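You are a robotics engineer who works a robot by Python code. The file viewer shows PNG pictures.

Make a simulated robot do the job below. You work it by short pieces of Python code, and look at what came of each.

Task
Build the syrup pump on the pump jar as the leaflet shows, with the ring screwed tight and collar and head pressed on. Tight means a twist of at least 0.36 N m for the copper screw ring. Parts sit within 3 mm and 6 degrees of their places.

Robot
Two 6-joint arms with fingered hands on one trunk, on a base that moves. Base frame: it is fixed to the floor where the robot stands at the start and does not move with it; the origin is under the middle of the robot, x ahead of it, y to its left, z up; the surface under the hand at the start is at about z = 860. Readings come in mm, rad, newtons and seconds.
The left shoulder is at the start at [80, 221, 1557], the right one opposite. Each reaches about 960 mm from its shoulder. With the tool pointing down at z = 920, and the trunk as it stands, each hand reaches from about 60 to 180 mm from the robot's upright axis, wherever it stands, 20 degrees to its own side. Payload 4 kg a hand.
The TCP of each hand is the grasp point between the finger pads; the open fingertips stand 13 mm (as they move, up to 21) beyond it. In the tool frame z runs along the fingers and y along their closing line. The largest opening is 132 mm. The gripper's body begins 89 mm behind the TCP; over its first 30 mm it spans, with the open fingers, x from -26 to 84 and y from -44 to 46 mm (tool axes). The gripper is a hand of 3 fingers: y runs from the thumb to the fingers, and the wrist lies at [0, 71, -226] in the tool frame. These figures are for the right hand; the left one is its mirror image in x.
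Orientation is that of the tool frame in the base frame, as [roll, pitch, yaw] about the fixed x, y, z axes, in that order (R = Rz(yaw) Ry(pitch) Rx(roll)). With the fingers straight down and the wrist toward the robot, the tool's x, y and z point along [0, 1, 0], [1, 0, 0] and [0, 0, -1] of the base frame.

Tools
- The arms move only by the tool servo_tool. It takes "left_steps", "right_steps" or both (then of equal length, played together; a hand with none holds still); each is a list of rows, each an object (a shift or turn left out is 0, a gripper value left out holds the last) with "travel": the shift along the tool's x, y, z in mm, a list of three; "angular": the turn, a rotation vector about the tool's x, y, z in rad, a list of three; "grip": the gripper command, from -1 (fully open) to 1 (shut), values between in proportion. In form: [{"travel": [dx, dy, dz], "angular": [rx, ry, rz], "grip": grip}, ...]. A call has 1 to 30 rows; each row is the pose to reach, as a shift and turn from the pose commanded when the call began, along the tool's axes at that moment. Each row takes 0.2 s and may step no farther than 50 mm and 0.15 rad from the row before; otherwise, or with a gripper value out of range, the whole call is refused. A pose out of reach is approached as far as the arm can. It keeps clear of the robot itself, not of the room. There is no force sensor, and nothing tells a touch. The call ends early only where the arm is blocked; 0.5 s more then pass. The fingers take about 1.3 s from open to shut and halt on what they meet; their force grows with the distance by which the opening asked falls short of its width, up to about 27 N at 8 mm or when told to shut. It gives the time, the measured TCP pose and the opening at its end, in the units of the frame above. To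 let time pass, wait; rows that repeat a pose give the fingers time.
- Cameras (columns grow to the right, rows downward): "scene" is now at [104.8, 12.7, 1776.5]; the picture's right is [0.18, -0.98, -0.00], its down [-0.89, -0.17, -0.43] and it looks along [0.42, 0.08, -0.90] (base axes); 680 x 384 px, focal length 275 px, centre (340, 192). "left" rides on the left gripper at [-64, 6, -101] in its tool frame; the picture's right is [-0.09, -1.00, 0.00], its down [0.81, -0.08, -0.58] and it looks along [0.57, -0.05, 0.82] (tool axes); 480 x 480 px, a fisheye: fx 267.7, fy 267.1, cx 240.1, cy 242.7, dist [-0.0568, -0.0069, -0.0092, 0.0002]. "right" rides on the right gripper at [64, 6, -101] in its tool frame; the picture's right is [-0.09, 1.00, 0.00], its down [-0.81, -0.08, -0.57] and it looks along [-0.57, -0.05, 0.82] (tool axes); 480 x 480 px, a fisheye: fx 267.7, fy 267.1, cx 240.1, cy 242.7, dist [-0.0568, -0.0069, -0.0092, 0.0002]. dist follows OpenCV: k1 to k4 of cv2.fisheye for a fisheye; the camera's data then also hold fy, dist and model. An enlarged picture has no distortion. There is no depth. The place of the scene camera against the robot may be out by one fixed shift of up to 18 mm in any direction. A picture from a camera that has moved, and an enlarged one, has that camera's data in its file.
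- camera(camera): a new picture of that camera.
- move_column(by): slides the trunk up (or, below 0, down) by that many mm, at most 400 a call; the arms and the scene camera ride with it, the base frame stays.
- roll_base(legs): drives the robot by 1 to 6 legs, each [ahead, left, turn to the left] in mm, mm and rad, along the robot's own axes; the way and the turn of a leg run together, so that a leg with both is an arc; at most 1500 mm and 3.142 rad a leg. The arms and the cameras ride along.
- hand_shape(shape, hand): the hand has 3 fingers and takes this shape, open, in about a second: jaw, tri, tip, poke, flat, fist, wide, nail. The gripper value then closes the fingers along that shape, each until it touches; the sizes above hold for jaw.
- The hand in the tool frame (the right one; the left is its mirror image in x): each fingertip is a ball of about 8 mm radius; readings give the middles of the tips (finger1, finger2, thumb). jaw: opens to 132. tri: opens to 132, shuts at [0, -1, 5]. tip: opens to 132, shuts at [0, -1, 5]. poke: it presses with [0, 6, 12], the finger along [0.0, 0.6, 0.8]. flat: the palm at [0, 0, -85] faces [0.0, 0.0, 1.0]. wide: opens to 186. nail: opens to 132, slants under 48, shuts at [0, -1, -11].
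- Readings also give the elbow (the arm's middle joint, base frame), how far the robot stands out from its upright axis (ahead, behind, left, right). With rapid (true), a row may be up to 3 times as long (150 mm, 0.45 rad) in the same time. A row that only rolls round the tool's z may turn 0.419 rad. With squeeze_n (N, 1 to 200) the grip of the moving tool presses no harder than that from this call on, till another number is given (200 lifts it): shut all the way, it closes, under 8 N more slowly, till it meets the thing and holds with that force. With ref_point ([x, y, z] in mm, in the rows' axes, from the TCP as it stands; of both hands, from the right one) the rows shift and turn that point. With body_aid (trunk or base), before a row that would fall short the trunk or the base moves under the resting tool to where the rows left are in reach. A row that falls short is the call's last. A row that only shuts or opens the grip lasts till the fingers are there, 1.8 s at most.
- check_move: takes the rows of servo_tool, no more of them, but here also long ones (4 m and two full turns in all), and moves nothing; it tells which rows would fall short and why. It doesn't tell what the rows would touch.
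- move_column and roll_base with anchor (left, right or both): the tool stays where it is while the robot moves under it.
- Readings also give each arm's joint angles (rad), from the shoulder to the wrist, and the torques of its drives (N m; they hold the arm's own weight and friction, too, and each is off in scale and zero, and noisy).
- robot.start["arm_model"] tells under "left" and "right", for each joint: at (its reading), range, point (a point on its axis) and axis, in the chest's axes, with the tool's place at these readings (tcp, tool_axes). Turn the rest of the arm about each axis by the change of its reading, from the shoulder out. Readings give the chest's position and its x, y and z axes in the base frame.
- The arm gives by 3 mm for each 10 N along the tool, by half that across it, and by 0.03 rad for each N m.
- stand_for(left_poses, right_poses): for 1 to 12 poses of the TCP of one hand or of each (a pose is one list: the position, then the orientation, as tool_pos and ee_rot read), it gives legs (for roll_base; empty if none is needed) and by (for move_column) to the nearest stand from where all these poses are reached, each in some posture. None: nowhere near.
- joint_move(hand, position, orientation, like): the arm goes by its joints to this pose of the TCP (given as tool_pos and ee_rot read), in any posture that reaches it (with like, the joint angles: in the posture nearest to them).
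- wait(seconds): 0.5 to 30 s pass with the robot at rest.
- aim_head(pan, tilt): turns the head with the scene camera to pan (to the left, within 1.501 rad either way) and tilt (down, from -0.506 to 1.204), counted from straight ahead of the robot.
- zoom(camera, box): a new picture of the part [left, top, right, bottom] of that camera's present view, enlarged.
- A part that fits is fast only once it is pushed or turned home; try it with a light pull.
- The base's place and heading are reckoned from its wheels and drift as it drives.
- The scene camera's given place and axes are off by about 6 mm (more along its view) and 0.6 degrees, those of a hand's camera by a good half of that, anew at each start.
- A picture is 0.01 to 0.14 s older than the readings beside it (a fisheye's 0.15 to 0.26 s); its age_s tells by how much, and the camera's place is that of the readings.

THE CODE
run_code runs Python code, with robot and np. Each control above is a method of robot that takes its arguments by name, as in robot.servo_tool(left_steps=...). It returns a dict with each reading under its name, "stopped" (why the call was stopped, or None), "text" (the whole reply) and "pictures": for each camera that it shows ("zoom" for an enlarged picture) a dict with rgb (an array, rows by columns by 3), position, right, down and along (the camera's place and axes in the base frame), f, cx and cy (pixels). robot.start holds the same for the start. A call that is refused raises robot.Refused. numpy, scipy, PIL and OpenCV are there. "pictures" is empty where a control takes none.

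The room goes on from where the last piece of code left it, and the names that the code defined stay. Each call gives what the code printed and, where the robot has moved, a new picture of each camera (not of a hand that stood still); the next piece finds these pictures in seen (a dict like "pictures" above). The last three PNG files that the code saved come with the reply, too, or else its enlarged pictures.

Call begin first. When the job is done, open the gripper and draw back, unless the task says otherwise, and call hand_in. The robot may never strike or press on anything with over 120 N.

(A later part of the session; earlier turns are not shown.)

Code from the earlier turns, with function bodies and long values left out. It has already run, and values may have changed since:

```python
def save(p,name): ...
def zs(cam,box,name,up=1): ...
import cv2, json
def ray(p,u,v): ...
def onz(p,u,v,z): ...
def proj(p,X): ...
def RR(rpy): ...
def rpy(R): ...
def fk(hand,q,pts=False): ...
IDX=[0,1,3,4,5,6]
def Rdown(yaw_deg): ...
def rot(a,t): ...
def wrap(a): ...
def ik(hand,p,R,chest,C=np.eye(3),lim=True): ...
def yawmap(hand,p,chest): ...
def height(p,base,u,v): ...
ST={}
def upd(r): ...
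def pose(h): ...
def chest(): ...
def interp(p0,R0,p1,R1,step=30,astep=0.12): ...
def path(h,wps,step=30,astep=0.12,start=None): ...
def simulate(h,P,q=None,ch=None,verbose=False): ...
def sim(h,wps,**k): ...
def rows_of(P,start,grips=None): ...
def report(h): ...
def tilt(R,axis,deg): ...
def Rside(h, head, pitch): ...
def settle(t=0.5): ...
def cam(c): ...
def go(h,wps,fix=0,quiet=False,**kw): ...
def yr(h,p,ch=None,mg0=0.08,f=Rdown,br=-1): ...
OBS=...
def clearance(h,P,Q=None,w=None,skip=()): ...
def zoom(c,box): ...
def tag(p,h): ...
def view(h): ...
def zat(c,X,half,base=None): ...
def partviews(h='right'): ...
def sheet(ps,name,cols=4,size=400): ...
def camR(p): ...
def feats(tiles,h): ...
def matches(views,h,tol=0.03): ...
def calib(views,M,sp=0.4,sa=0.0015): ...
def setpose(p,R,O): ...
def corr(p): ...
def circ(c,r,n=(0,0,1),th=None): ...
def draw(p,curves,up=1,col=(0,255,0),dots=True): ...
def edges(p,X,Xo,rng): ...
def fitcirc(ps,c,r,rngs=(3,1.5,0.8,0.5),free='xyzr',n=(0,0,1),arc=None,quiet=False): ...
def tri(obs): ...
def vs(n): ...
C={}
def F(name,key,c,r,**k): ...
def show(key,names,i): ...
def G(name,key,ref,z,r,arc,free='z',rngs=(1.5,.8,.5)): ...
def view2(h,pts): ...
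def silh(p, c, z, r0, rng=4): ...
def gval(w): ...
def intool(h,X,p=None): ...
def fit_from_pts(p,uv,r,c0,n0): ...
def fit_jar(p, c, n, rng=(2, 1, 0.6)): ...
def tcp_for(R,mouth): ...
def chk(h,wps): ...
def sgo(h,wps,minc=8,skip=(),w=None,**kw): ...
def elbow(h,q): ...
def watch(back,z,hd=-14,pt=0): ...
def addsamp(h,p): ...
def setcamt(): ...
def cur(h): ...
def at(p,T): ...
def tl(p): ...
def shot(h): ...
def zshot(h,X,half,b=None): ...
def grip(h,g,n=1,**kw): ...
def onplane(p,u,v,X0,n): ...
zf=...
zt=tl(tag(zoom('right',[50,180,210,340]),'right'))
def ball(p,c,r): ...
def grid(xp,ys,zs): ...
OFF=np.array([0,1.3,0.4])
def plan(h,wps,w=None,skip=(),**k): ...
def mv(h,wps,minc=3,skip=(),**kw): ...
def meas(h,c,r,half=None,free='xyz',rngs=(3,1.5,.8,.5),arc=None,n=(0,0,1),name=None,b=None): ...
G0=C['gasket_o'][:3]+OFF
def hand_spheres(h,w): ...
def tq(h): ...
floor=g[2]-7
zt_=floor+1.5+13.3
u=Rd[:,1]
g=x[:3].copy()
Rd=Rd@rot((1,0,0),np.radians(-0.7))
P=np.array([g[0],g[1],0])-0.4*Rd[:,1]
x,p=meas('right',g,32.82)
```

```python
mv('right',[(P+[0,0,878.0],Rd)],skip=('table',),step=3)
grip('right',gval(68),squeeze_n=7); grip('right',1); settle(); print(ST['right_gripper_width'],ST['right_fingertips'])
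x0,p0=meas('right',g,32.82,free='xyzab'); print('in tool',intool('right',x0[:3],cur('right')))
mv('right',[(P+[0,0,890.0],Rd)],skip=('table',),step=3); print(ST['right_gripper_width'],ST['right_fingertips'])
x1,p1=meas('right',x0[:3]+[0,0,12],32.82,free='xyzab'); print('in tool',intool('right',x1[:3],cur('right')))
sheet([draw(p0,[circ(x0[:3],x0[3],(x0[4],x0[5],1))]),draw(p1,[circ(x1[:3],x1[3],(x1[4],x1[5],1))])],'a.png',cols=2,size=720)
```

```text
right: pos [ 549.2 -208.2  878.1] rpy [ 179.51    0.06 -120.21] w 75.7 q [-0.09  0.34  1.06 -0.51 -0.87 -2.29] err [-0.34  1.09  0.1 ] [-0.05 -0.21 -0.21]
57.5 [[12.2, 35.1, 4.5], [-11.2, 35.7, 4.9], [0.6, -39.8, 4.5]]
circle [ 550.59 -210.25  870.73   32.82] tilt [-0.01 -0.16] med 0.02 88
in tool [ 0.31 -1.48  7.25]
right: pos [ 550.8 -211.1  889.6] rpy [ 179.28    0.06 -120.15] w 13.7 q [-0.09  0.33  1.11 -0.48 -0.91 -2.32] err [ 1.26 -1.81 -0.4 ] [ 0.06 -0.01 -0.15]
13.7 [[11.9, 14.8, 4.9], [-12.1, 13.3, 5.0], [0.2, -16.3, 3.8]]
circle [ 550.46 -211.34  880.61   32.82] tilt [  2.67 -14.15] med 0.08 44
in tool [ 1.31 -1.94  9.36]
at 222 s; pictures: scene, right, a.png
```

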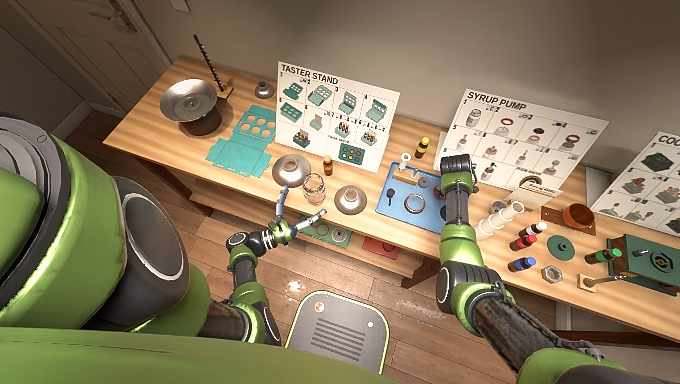

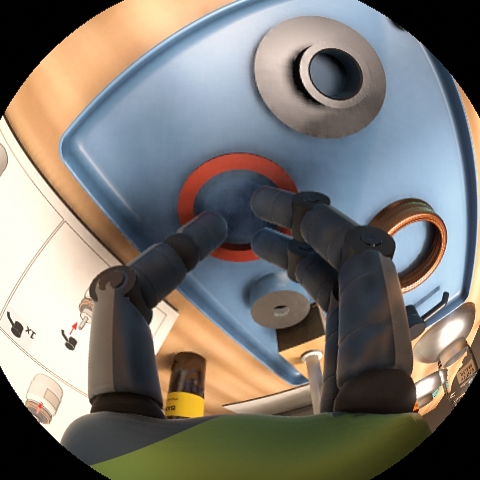

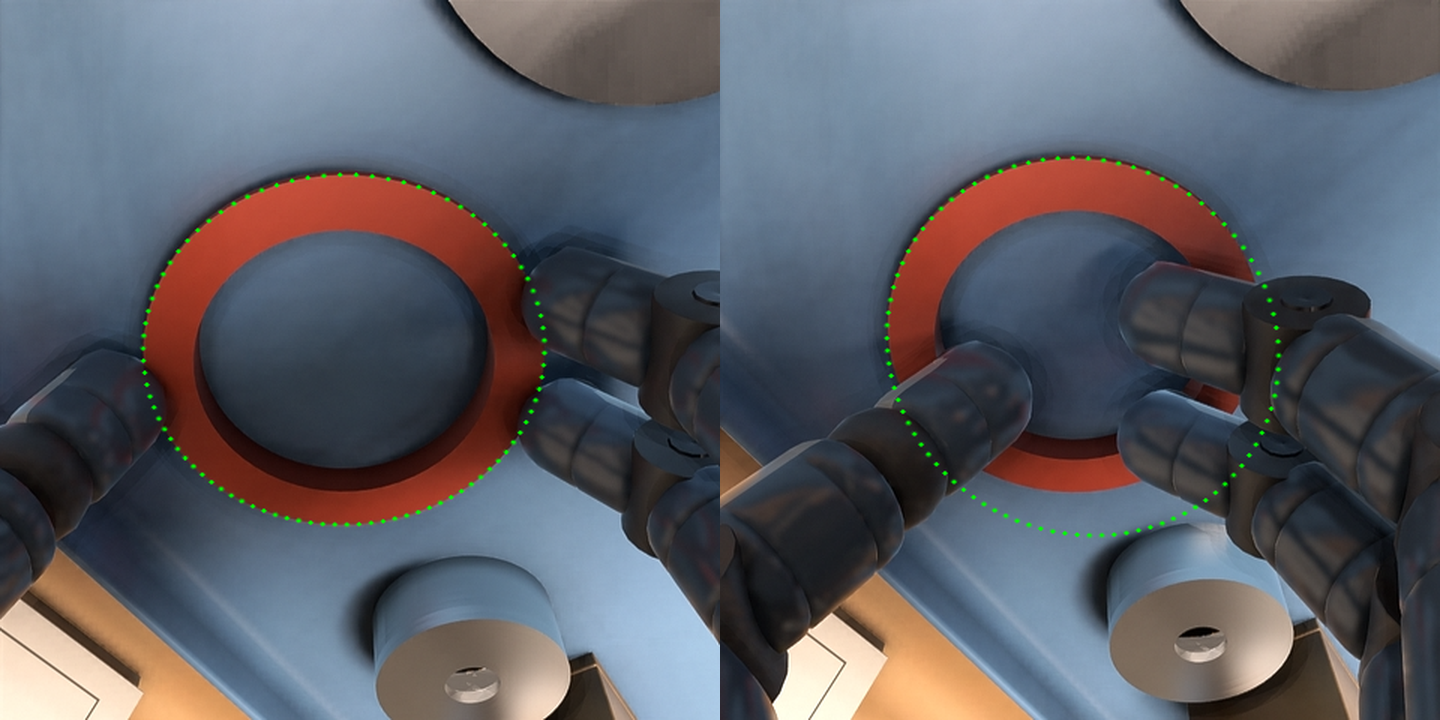

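```python
mv('right',[((550,-210,930),Rdown(150))],step=10)
grip('right',gval(76),squeeze_n=200)
mv('right',[((470,-170,1020),Rdown(160)),((420,-20,1020),Rdown(175)),((395,110,1010),Rdown(205))],minc=10)
upd(robot.hand_shape(shape='nail',hand='right'))
ims=[]
for w in (76,68,62,56,46,20):
    grip('right',gval(w)); settle(); print(w,ST['right_gripper_width'],ST['right_fingertips'])
    t,R=cur('right'); b=shot('left'); p=zshot('left',t,62,b)
    tips=[t+R@np.array(a) for a in ST['right_fingertips']]
    ims.append(draw(p,[np.array([t+R@np.array([0,y,z]) for y in range(-50,51,10) for z in (0,10,20)])]))
sheet(ims,'a.png',cols=3,size=640)
```

```text
right: pos [ 549.4 -210.9  929.5] rpy [-179.85    0.   -120.15] w 0.1 q [-0.09  0.3   1.27 -0.46 -1.01 -2.39] err [-0.6 -0.9 -0.5] [-0.07 -0.13 -0.15]
right: pos [ 395.1  110.4 1008.8] rpy [-179.79   -0.23  -65.2 ] w 75.4 q [-0.74  0.18  1.66 -0.22 -1.17 -2.82] err [ 0.1  0.4 -1.2] [-0.12 -0.28 -0.2 ]
76 76.3 [[11.7, 46.1, 5.2], [-11.6, 45.9, 6.0], [-0.2, -46.9, 5.1]]
68 68.4 [[12.6, 41.7, 3.2], [-12.1, 41.4, 3.4], [-0.9, -42.7, 1.9]]
62 62.2 [[12.8, 38.8, -1.8], [-12.3, 39.1, -0.4], [0.1, -39.9, -2.9]]
56 55.9 [[12.6, 35.5, -5.1], [-12.2, 35.4, -4.7], [0.3, -37.1, -7.2]]
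46 46.3 [[12.6, 31.1, -10.8], [-12.1, 31.1, -10.2], [-0.7, -32.2, -11.6]]
20 20.4 [[12.2, 17.5, -11.9], [-12.1, 18.4, -10.8], [0.0, -19.0, -12.6]]
at 242 s; pictures: scene, right, a.png
```

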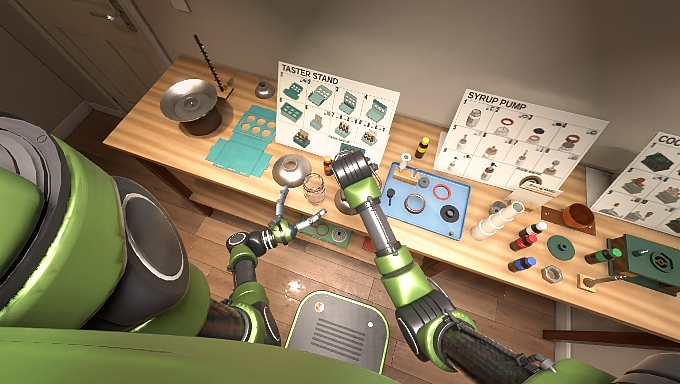

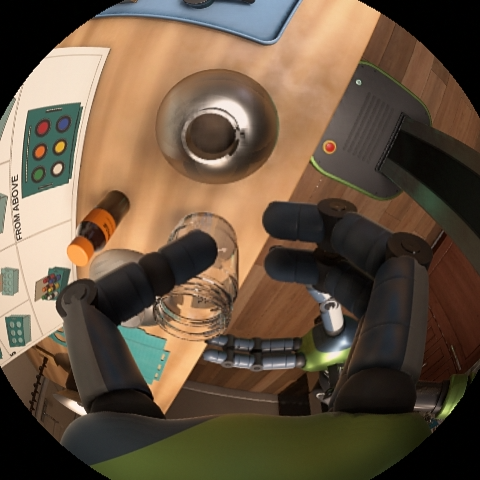

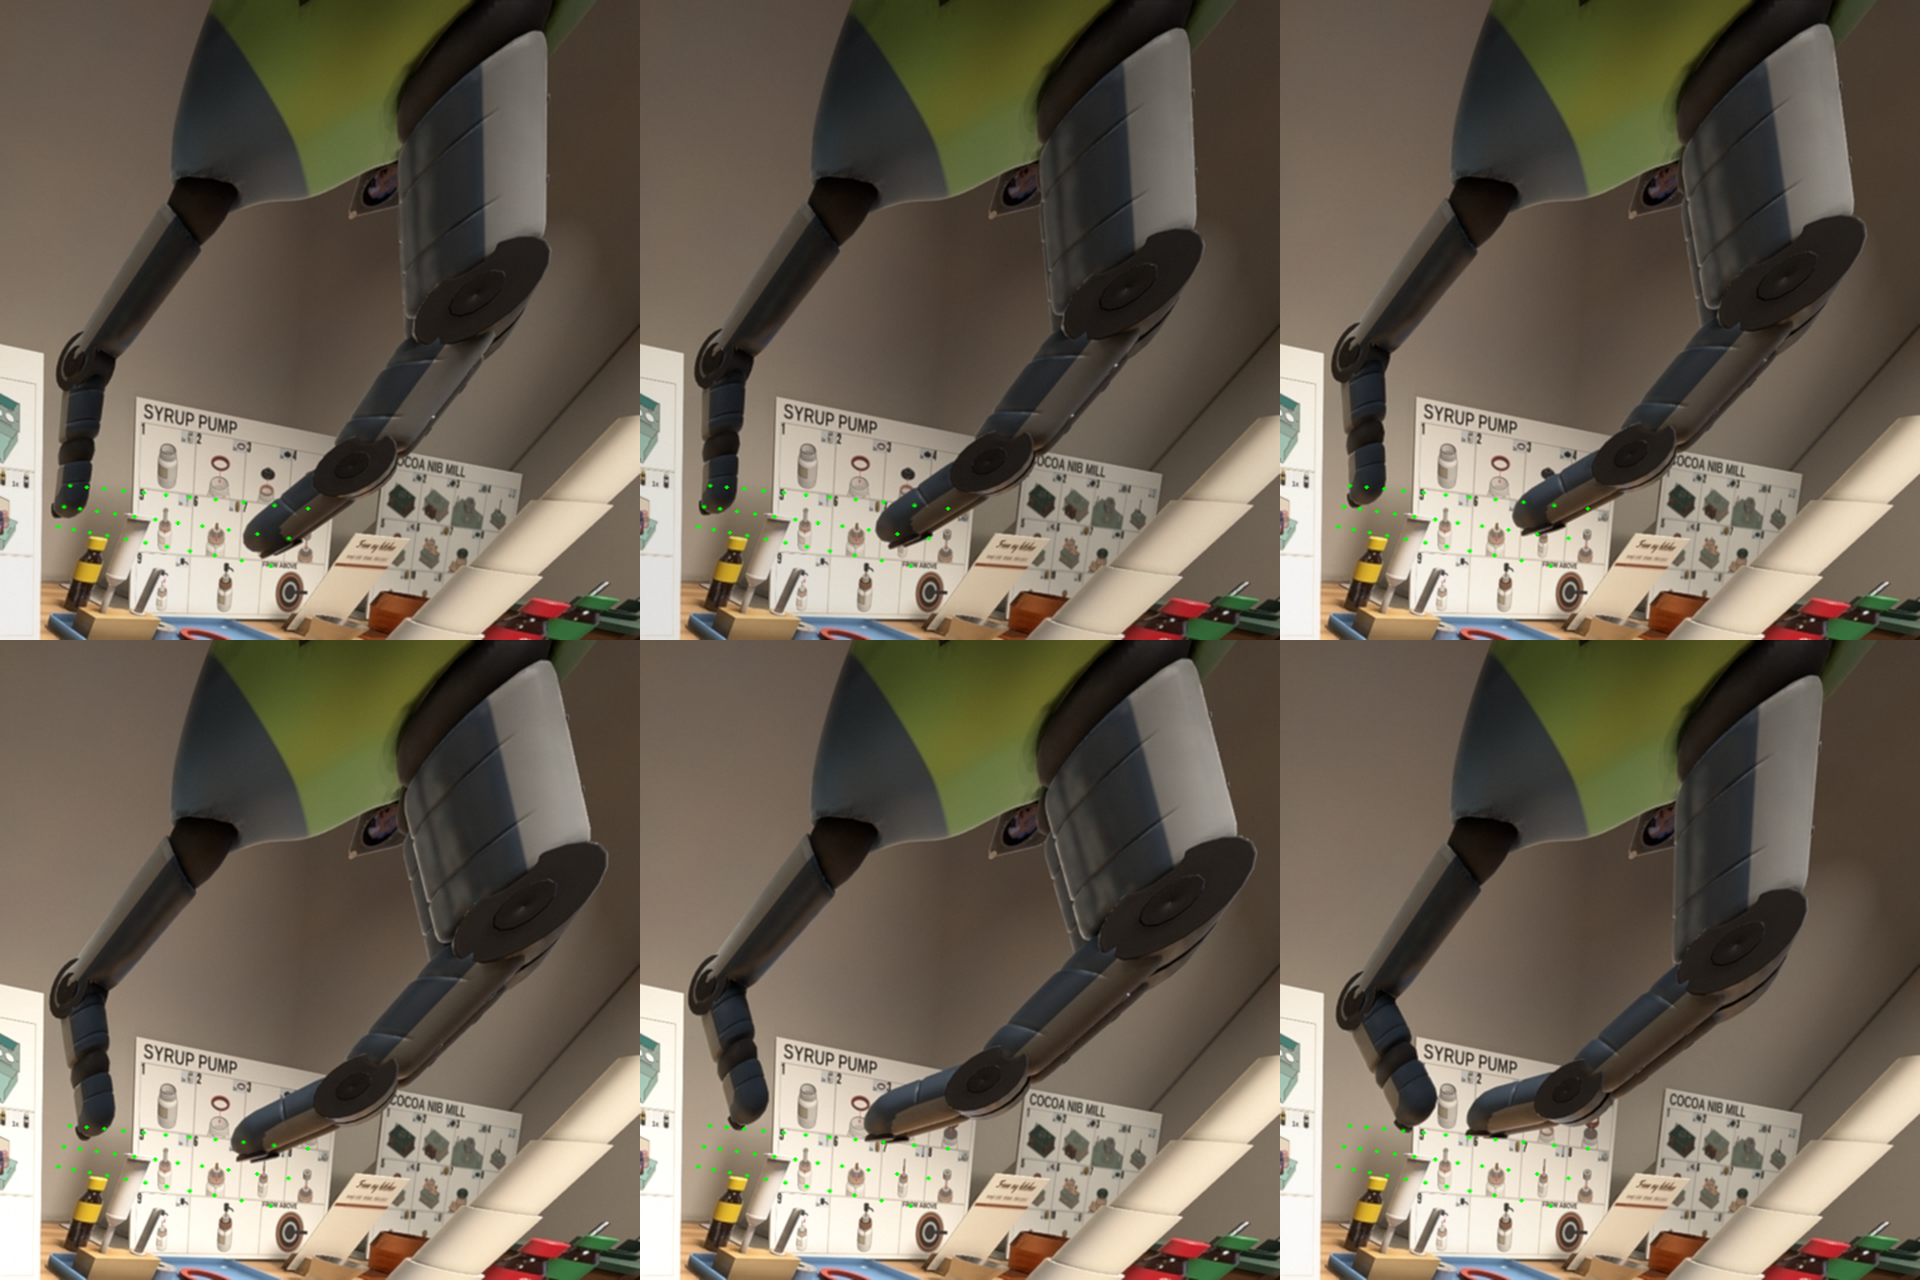

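```python
def rect(p,X,half,size=640,up=(0,0,1)):
    o=p['position']; a=np.array(X,float)-o; D=np.linalg.norm(a); a/=D; r=np.cross(a,up); r/=np.linalg.norm(r); d=np.cross(a,r)
    f=size/2*D/half; u,v=np.meshgrid(np.arange(size)+.5,np.arange(size)+.5)
    dirs=a+((u-size/2)/f)[...,None]*r+((v-size/2)/f)[...,None]*d
    uv=proj(p,o+dirs.reshape(-1,3)*100).reshape(size,size,2).astype(np.float32)-0.5
    q=dict(position=o,right=r,down=d,along=a,f=f,cx=size/2,cy=size/2,rgb=cv2.remap(p['rgb'],uv[...,0],uv[...,1],cv2.INTER_CUBIC),corr=True)
    for k in('T','hand'): 
        if k in p: q[k]=p[k]
    return q
def look(h,X,half,size=640,b=None,up=(0,0,1)): return rect(zshot(h,X,half*1.12,b),X,half,size,up)
def bright(im,g=0.6): return (255*(im/255.)**g).astype(np.uint8)
ims=[]
for w in (76,62,46,20):
    grip('right',gval(w)); settle()
    t,R=cur('right'); a=np.array(ST['right_fingertips'][1]); X=t+R@a; b=shot('left')
    p=look('left',X,22,480,b); p['rgb']=bright(p['rgb'])
    ims.append(draw(p,[ball(p,X,8),np.array([X+R@np.array([0,y,z]) for y in range(-10,11,5) for z in (0,5,10)])]))
    X=t+R@np.array(ST['right_fingertips'][2]); p=look('left',X,22,480,b); p['rgb']=bright(p['rgb'])
    ims.append(draw(p,[ball(p,X,8),np.array([X+R@np.array([0,y,z]) for y in range(-10,11,5) for z in (0,5,10)])]))
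sheet(ims[1::2]+ims[0::2],'a.png',cols=4,size=480)
```

```text
at 249 s; pictures: scene, a.png
```

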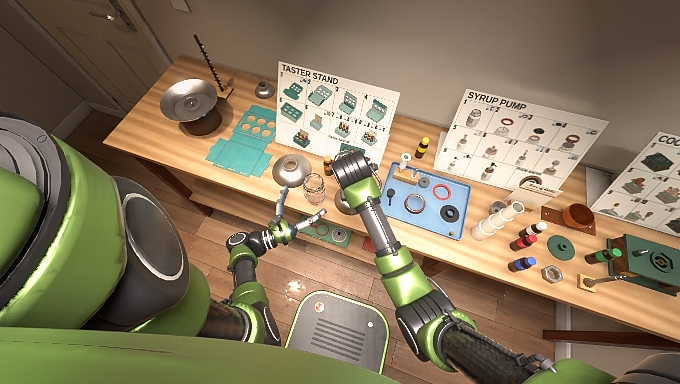

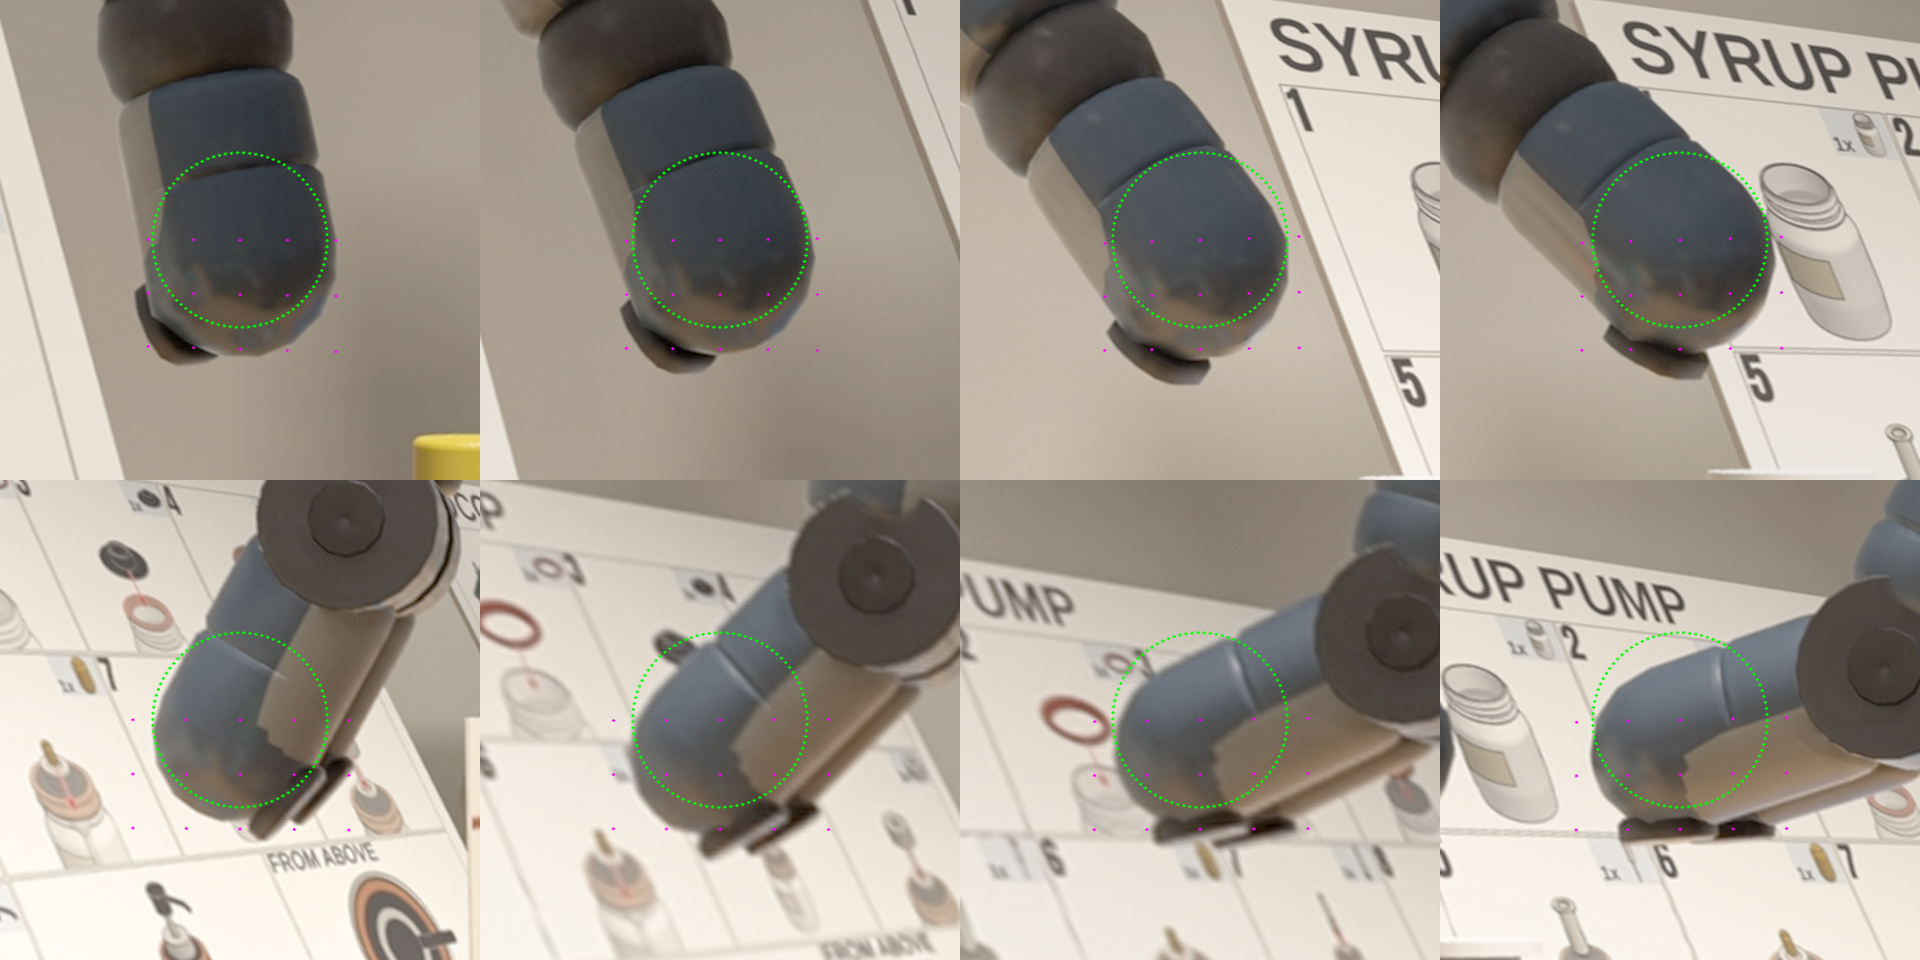

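```python
ims=[]
for sh,gs in (('flat',(-1,-0.5,0.3)),('wide',(-1,0.25,0.35))):
    upd(robot.hand_shape(shape=sh,hand='right'))
    for g_ in gs:
        grip('right',g_); settle(); print(sh,g_,ST['right_gripper_width'],ST['right_fingertips'])
        t,R=cur('right'); p=look('left',t+[0,0,20],85,480); p['rgb']=bright(p['rgb']); ims.append(p)
sheet(ims,'a.png',cols=3,size=480)
```

```text
flat -1 0.0 [[11.9, 22.6, 16.0], [-11.4, 22.9, 16.0], [-0.5, 21.9, 2.2]]
flat -0.5 0.0 [[11.6, 25.0, 15.8], [-11.4, 22.9, 16.0], [0.4, 22.1, 0.9]]
flat 0.3 0.0 [[11.6, 25.0, 15.8], [-11.4, 22.9, 16.0], [0.4, 22.1, 0.9]]
wide -1 185.9 [[12.0, 101.2, -12.7], [-11.2, 101.4, -13.7], [0.2, -102.8, -14.4]]
wide 0.25 69.2 [[11.1, 43.6, 4.9], [-12.1, 43.1, 4.6], [0.4, -43.3, 4.2]]
wide 0.35 60.2 [[12.0, 37.5, 4.5], [-12.1, 37.7, 5.3], [-0.3, -39.0, 3.7]]
at 269 s; pictures: scene, right, a.png
```

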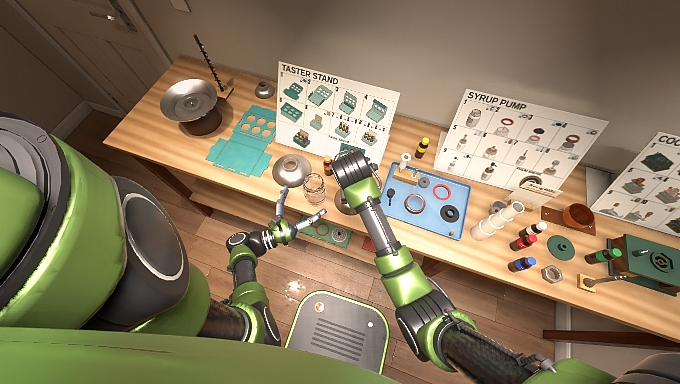

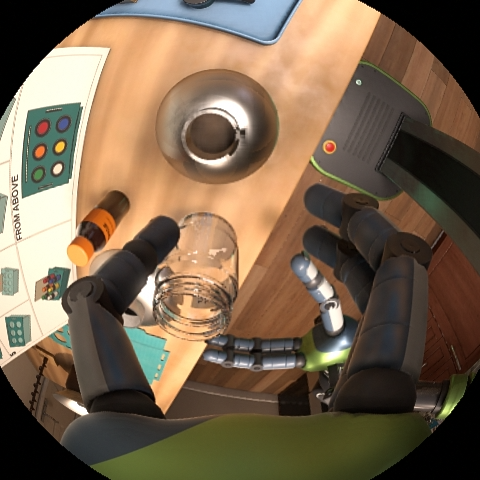

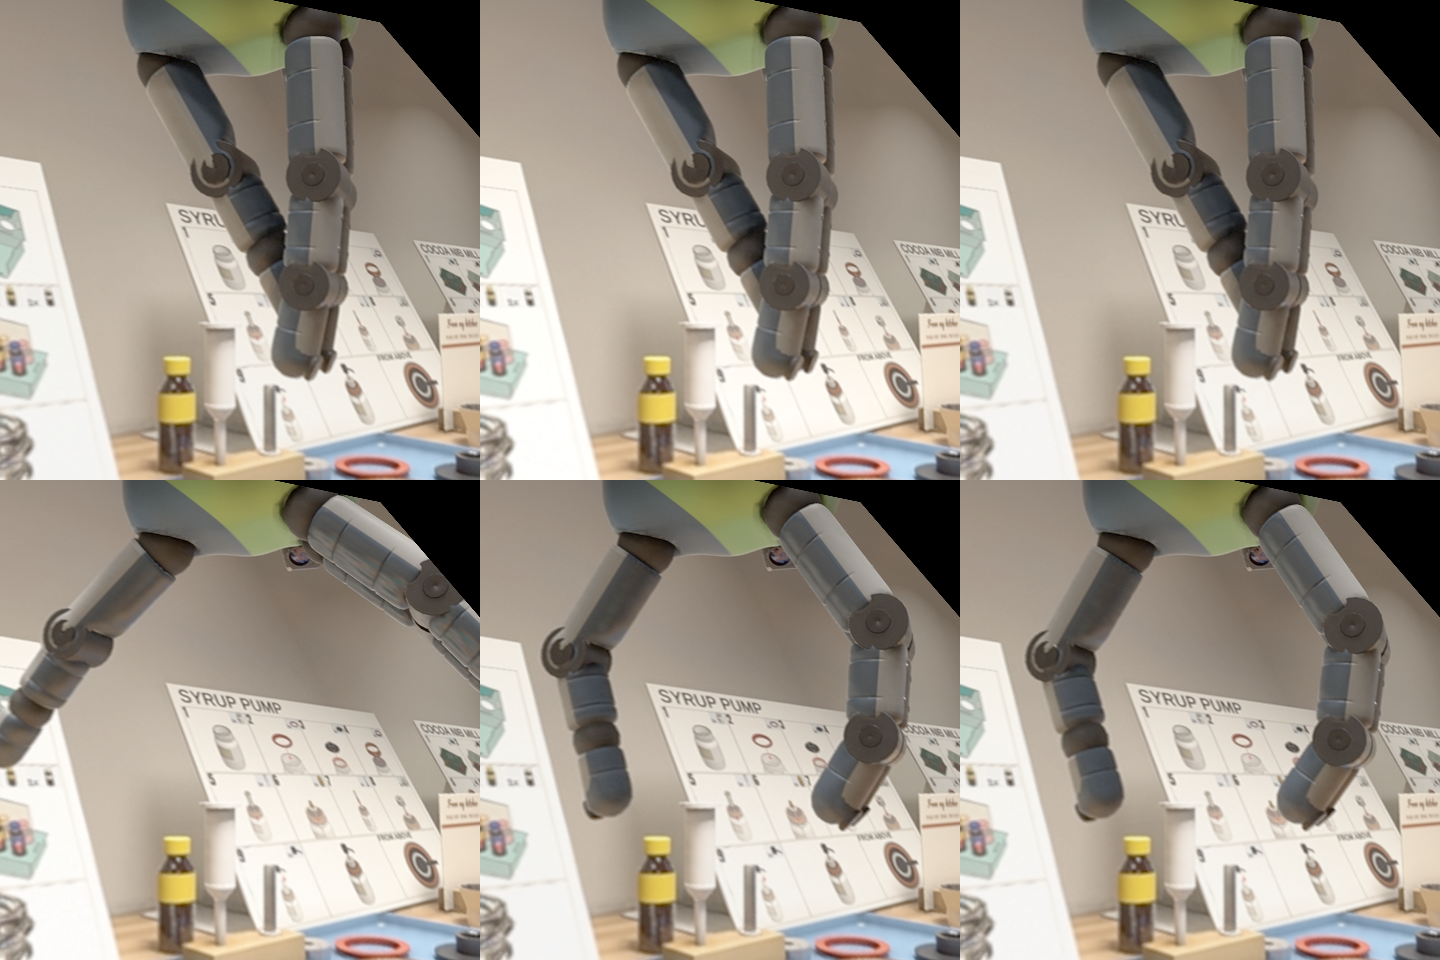

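```python
upd(robot.hand_shape(shape='jaw',hand='right')); grip('right',gval(74))
Rd=Rdown(150)
mv('right',[((420,-20,1020),Rdown(175)),((470,-170,1020),Rdown(160)),((550,-210,940),Rd),((550,-210,900),Rd)],minc=5)
x,p=meas('right',(550.6,-210.3,870.7),32.82); g=x[:3].copy()
P=np.array([g[0],g[1],0])-0.4*Rd[:,1]
mv('right',[(P+[0,0,885],Rd),(P+[0,0,g[2]+6.8],Rd)],skip=('table',),step=3); print(tq('right'))
x,p=meas('right',g,32.82); print('in tool',intool('right',x[:3],cur('right')))
grip('right',gval(67),squeeze_n=2); grip('right',1); settle(); print(ST['right_gripper_width'],ST['right_fingertips'])
x0,p0=meas('right',g,32.82,free='xyzab'); print('in tool',intool('right',x0[:3],cur('right')))
mv('right',[(P+[0,0,g[2]+11],Rd)],skip=('table',),step=2); print(ST['right_gripper_width'],ST['right_fingertips'])
x1,p1=meas('right',x0[:3]+[0,0,2],32.82,free='xyzab'); print('in tool',intool('right',x1[:3],cur('right')))
sheet([draw(p0,[circ(x0[:3],x0[3],(x0[4],x0[5],1))]),draw(p1,[circ(x1[:3],x1[3],(x1[4],x1[5],1))])],'a.png',cols=2,size=720)
```

```text
right: pos [ 548.3 -208.6  897.8] rpy [-179.85    0.17 -119.98] w 73.7 q [-0.09  0.31  1.16 -0.48 -0.92 -2.33] err [-1.7  1.4 -2.2] [ 0.07 -0.21  0.02]
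circle [ 552.86 -211.15  872.75   32.82] tilt [0. 0.] med 0.02 103
right: pos [ 553.6 -211.2  879. ] rpy [-179.85    0.17 -120.09] w 73.7 q [-0.09  0.34  1.05 -0.51 -0.85 -2.29] err [ 0.39  0.15 -0.55] [ 0.07 -0.21 -0.09]
[ 0.85 13.37  6.07  0.01 -0.01  0.26]
circle [ 551.39 -210.5   871.62   32.82] tilt [0. 0.] med 0.02 98
in tool [0.17 2.   7.93]
58.6 [[12.0, 37.2, 5.0], [-11.5, 36.6, 5.4], [-0.3, -38.8, 4.5]]
circle [ 553.76 -212.27  871.69   32.82] tilt [ 0.25 -0.03] med 0.02 94
in tool [ 0.52 -0.94  7.87]
right: pos [ 555.1 -212.7  884.7] rpy [-179.85    0.29 -119.98] w 44.5 q [-0.09  0.34  1.08 -0.5  -0.87 -2.31] err [ 1.89 -1.35  0.95] [ 0.17 -0.27  0.02]
44.5 [[12.2, 31.4, 5.6], [-12.5, 30.2, 6.9], [-0.1, -31.2, 4.2]]
circle [ 555.7  -213.27  870.14   32.82] tilt [0.07 0.15] med 0.02 84
in tool [ 0.42 -3.12 13.61]
at 283 s; pictures: scene, right, a.png
```

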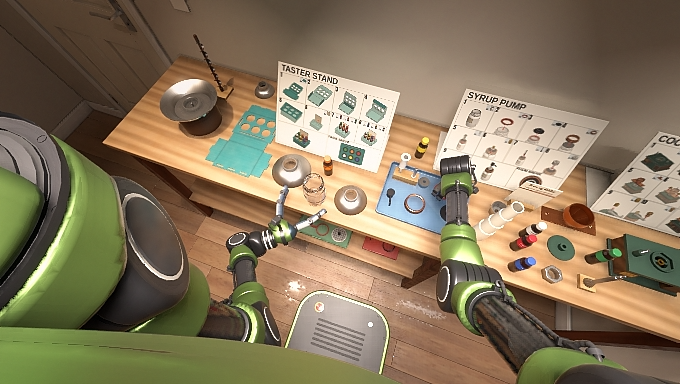

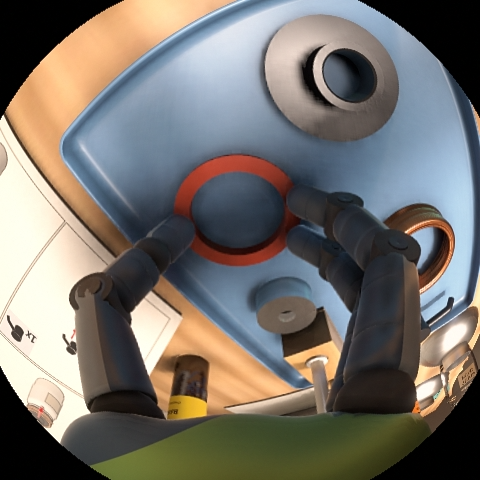

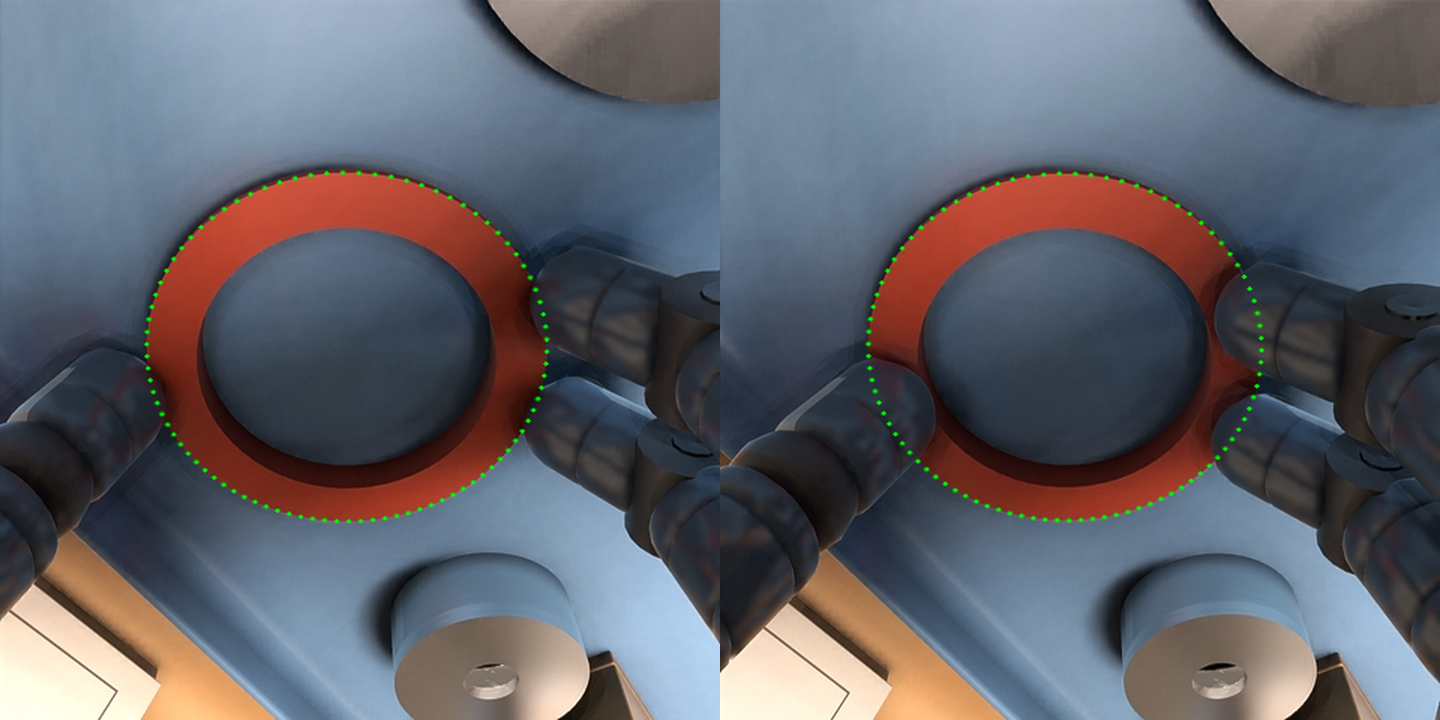

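```python
mv('right',[(P+[0,0,900],Rd)],skip=('table',),step=4)
grip('right',gval(60),squeeze_n=200)
upd(robot.hand_shape(shape='nail',hand='right')); grip('right',gval(16)); settle(); print(ST['right_fingertips'])
Rd=Rdown(163)
mv('right',[((528,-205,900),Rd),((528,-205,885),Rd)],skip=('table',),step=5)
x,p=meas('right',(553,-211.5,871.5),32.82); g=x[:3].copy()
P=np.array([g[0],g[1],0])+28.8*Rd[:,1]; floor=g[2]-7
for z in (floor+8,floor+2,floor-1,floor-2.5):
    mv('right',[(P+[0,0,z],Rd)],skip=('table','lid','ring'),minc=-30,step=3); print(tq('right'))
x,p=meas('right',g,32.82); print('in tool',intool('right',x[:3],cur('right')),ST['right_fingertips'])
sheet([draw(p,[circ(x[:3],x[3])])],'a.png',cols=1,size=720)
```

```text
right: pos [ 553.8 -211.9  899.7] rpy [-179.85    0.17 -119.98] w 44.0 q [-0.09  0.33  1.14 -0.48 -0.91 -2.33] err [ 0.59 -0.55 -0.3 ] [ 0.07 -0.21  0.02]
[[11.8, 16.4, -11.8], [-12.4, 15.2, -11.1], [-0.1, -16.7, -12.3]]
right: pos [ 526.9 -206.5  884.5] rpy [-179.91    0.06 -107.14] w 16.0 q [-0.08  0.23  1.22 -0.33 -0.82 -2.62] err [-1.1 -1.5 -0.5] [ 0.03 -0.1  -0.14]
circle [ 556.07 -212.09  871.57   32.82] tilt [0. 0.] med 0.02 80
right: pos [ 529.6 -203.4  871.9] rpy [-179.91    0.06 -107.14] w 16.0 q [-0.08  0.25  1.17 -0.35 -0.78 -2.59] err [ 1.08  0.27 -0.67] [ 0.03 -0.1  -0.14]
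[ 0.98 12.59  6.32  0.    0.14  0.27]
right: pos [ 528.9 -203.7  866.7] rpy [-179.91    0.06 -107.14] w 16.0 q [-0.08  0.25  1.14 -0.36 -0.76 -2.58] err [ 0.38 -0.03  0.13] [ 0.03 -0.1  -0.14]
[ 0.59 12.6   6.59  0.05  0.16  0.21]
right: pos [ 529.4 -204.2  862.2] rpy [-179.91    0.06 -107.14] w 16.1 q [-0.08  0.26  1.13 -0.36 -0.75 -2.57] err [ 0.88 -0.53 -1.37] [ 0.03 -0.1  -0.14]
[ 0.82 12.29  6.09  0.09  0.04  0.33]
right: pos [ 530.3 -203.2  861.8] rpy [-179.79    0.06 -107.14] w 15.9 q [-0.08  0.26  1.12 -0.36 -0.74 -2.57] err [ 1.78  0.47 -0.27] [-0.01 -0.21 -0.14]
[ 0.81 10.6   5.59  0.18 -0.07  0.29]
circle [ 555.16 -213.06  871.36   32.82] tilt [0. 0.] med 0.03 85
in tool [  1.19 -28.21  -9.29] [[11.8, 16.4, -11.8], [-12.4, 15.2, -11.1], [-0.1, -16.7, -12.3]]
at 298 s; pictures: scene, right, a.png
```

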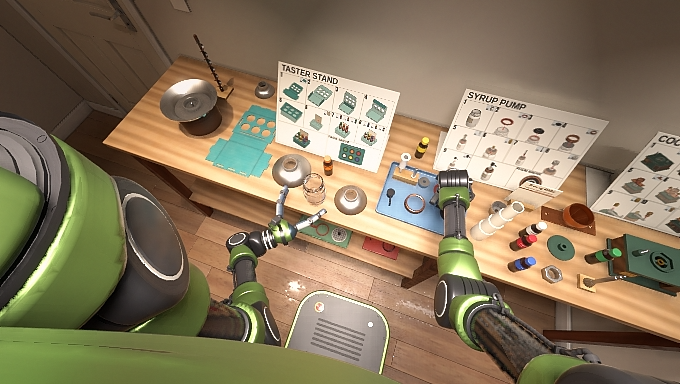

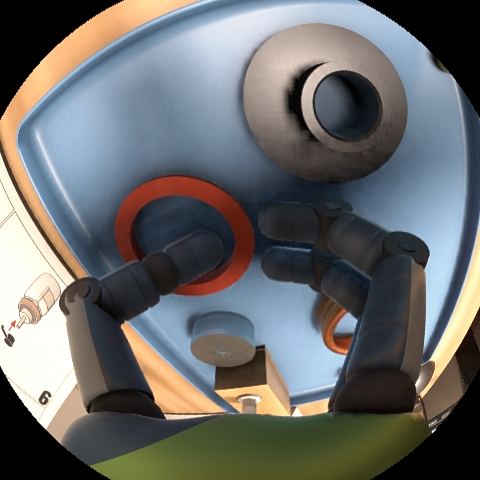

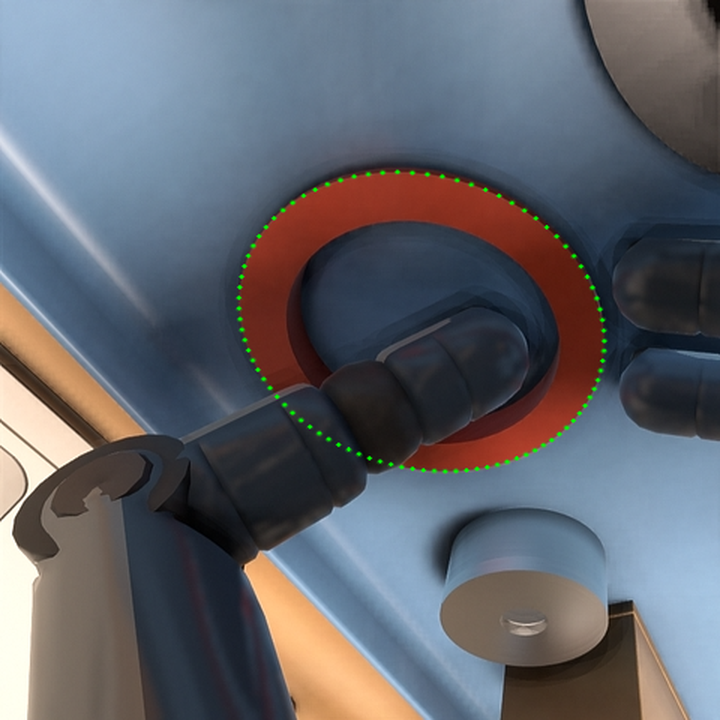

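```python
def gstate(c,n=(0,0,1),rngs=(4,2,1,.5)):
    x,p=meas('right',c,32.82,free='xyzab',n=n,rngs=rngs,half=55); T=cur('right'); nn=np.array([x[4],x[5],1]); nn/=np.linalg.norm(nn)
    print('in tool',intool('right',x[:3],T),nn@T[1],'w',ST['right_gripper_width'],ST['right_fingertips']); return x[:3],nn,draw(p,[circ(x[:3],x[3],nn)])
grip('right',1,squeeze_n=5); settle()
c0,n0,i0=gstate(g)
mv('right',[(P+[0,0,floor+2],Rd)],skip=('table','lid','ring'),minc=-30,step=8)
c1,n1,i1=gstate(c0+[0,0,3],n0)
mv('right',[(P+[0,0,floor+10],Rd)],skip=('table','lid','ring'),minc=-30,step=8)
c2,n2,i2=gstate(c1+[0,0,8],n1)
sheet([i0,i1,i2],'a.png',cols=3,size=640)
```

```text
circle [ 556.9  -212.42  873.04   32.82] tilt [-3.16  0.6 ] med 0.02 69
in tool [  0.06 -29.69 -10.97] [ 0.01  0.06 -1.  ] w 2.3 [[12.2, 8.2, -9.7], [-11.6, 8.5, -10.9], [0.9, -9.9, -13.1]]
right: pos [ 528.3 -205.1  864.5] rpy [-179.91   -0.06 -107.14] w 0.2 q [-0.08  0.25  1.14 -0.36 -0.76 -2.58] err [-0.22 -1.43 -2.07] [-0.08 -0.07 -0.14]
circle [ 557.55 -212.36  872.63   32.82] tilt [-0.06 -0.41] med 0.02 73
in tool [ -0.18 -30.3   -6.06] [ 0.01 -0.   -1.  ] w 0.2 [[12.2, 8.2, -9.7], [-11.6, 8.5, -10.9], [0.1, -8.0, -13.1]]
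right: pos [ 528.5 -205.2  875.3] rpy [-179.91    0.06 -107.14] w 0.0 q [-0.08  0.24  1.18 -0.34 -0.79 -2.6 ] err [-0.02 -1.53  0.73] [ 0.03 -0.1  -0.14]
circle [ 560.21 -211.38  875.42   32.82] tilt [ 3.3  -8.45] med 0.07 30
in tool [ -1.89 -32.55  -0.84] [ 0.12 -0.1  -0.99] w 0.0 [[12.1, 7.9, -10.7], [-12.0, 7.4, -11.3], [0.1, -8.0, -13.1]]
at 303 s; pictures: scene, right, a.png
```

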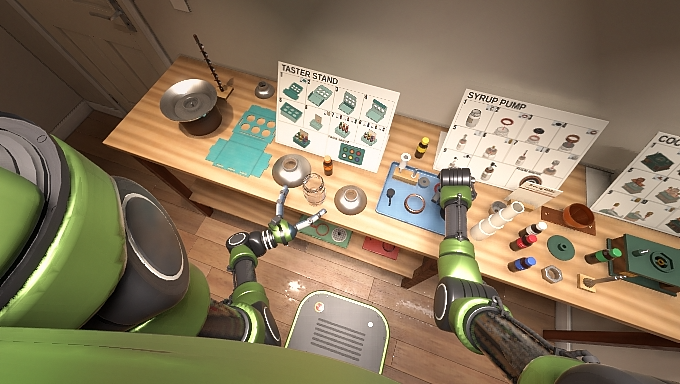

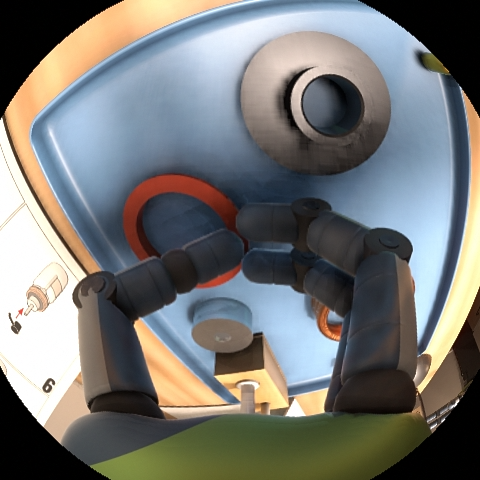

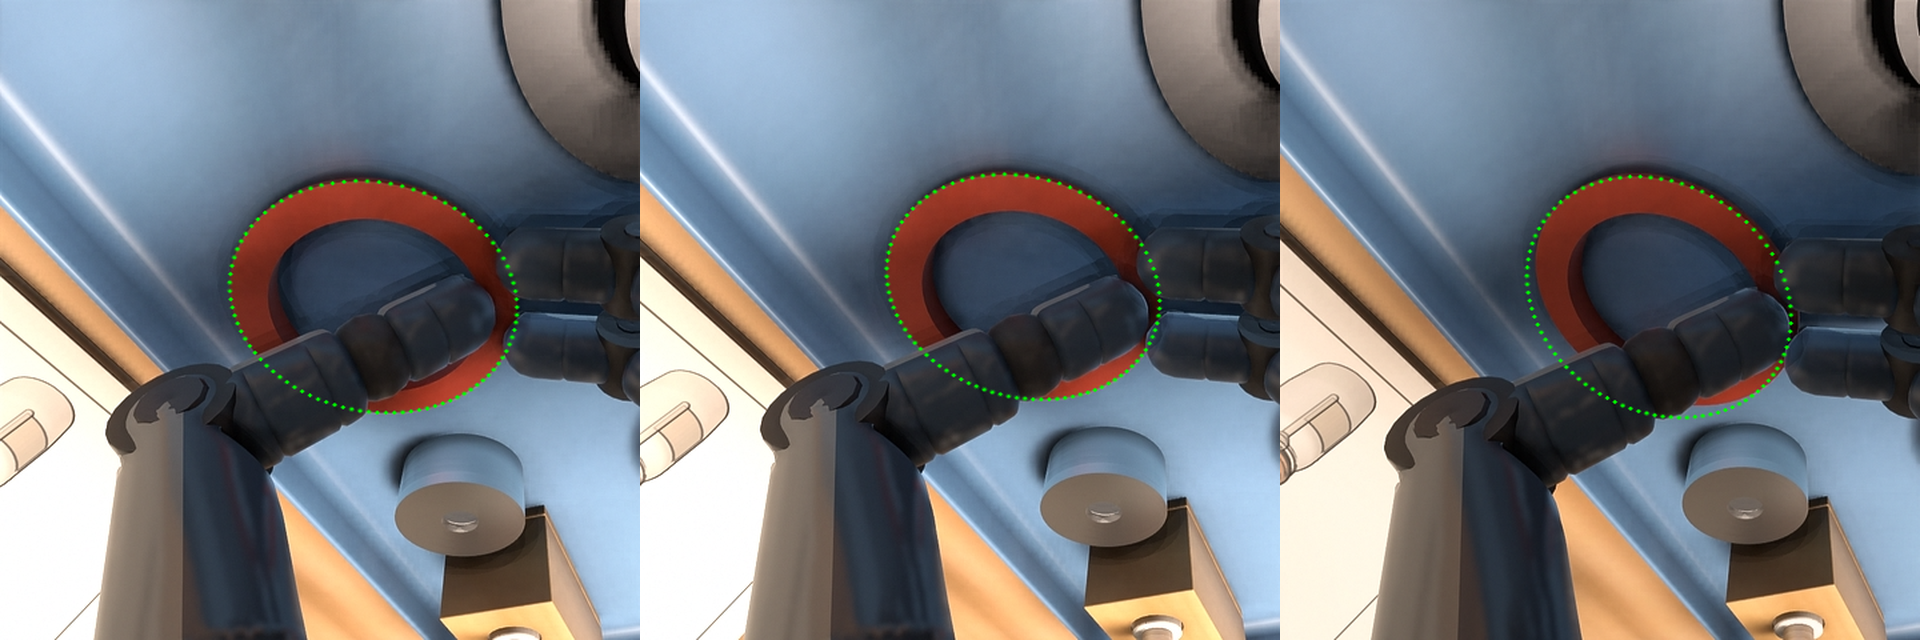

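```python
p=look('left',(550,-210,880),70,800); p['rgb']=bright(p['rgb'],.8)
q=look('right',(550,-210,872),55,800); q['rgb']=bright(q['rgb'],.7)
x=fitcirc([q],(557.5,-212.4,872),32.82,free='xyzab',rngs=(4,2,1,.5))
sheet([p,draw(q,[circ(x[:3],x[3],(x[4],x[5],1))])],'a.png',cols=2,size=800)
```

```text
circle [ 559.69 -211.1   871.37   32.82] tilt [ 7.43 -1.49] med 0.05 44
at 303 s; pictures: a.png
```

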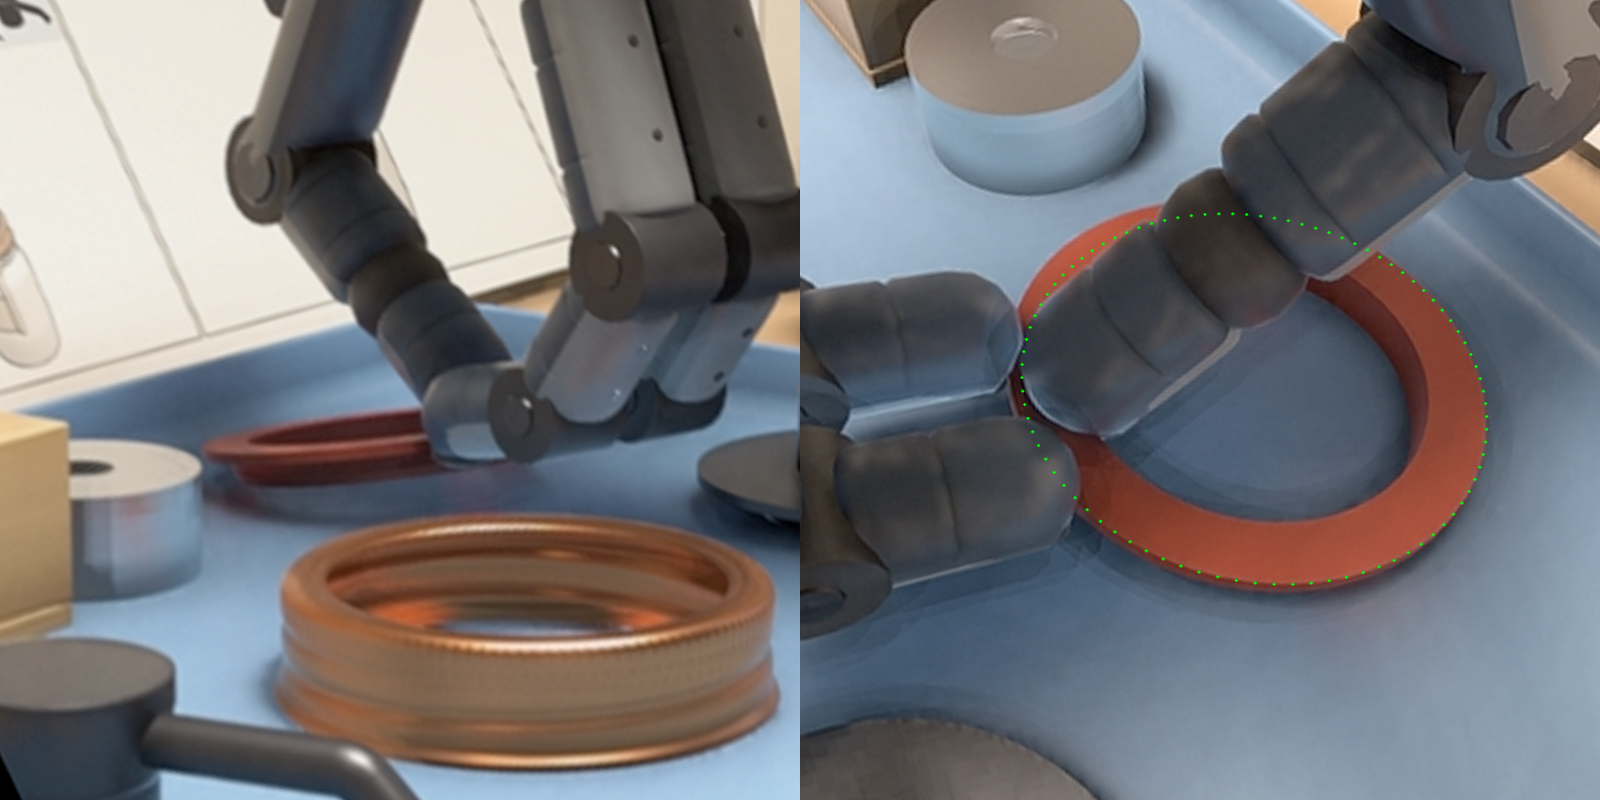

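```python
mv('right',[(P+[0,0,floor+22],Rd)],skip=('table','lid','ring'),minc=-30,step=4)
print(ST['right_gripper_width'],ST['right_fingertips'])
p=look('left',(550,-210,885),70,800); p['rgb']=bright(p['rgb'],.8)
q=look('right',(555,-210,882),55,800); q['rgb']=bright(q['rgb'],.7)
sheet([p,q],'a.png',cols=2,size=800)
```

```text
right: pos [ 527.9 -203.9  884.6] rpy [-179.91    0.06 -107.14] w 0.0 q [-0.08  0.24  1.22 -0.33 -0.82 -2.61] err [-0.62 -0.23 -1.97] [ 0.03 -0.1  -0.14]
0.0 [[12.1, 7.9, -10.7], [-12.0, 7.4, -11.3], [0.1, -8.0, -13.1]]
at 304 s; pictures: scene, right, a.png
```

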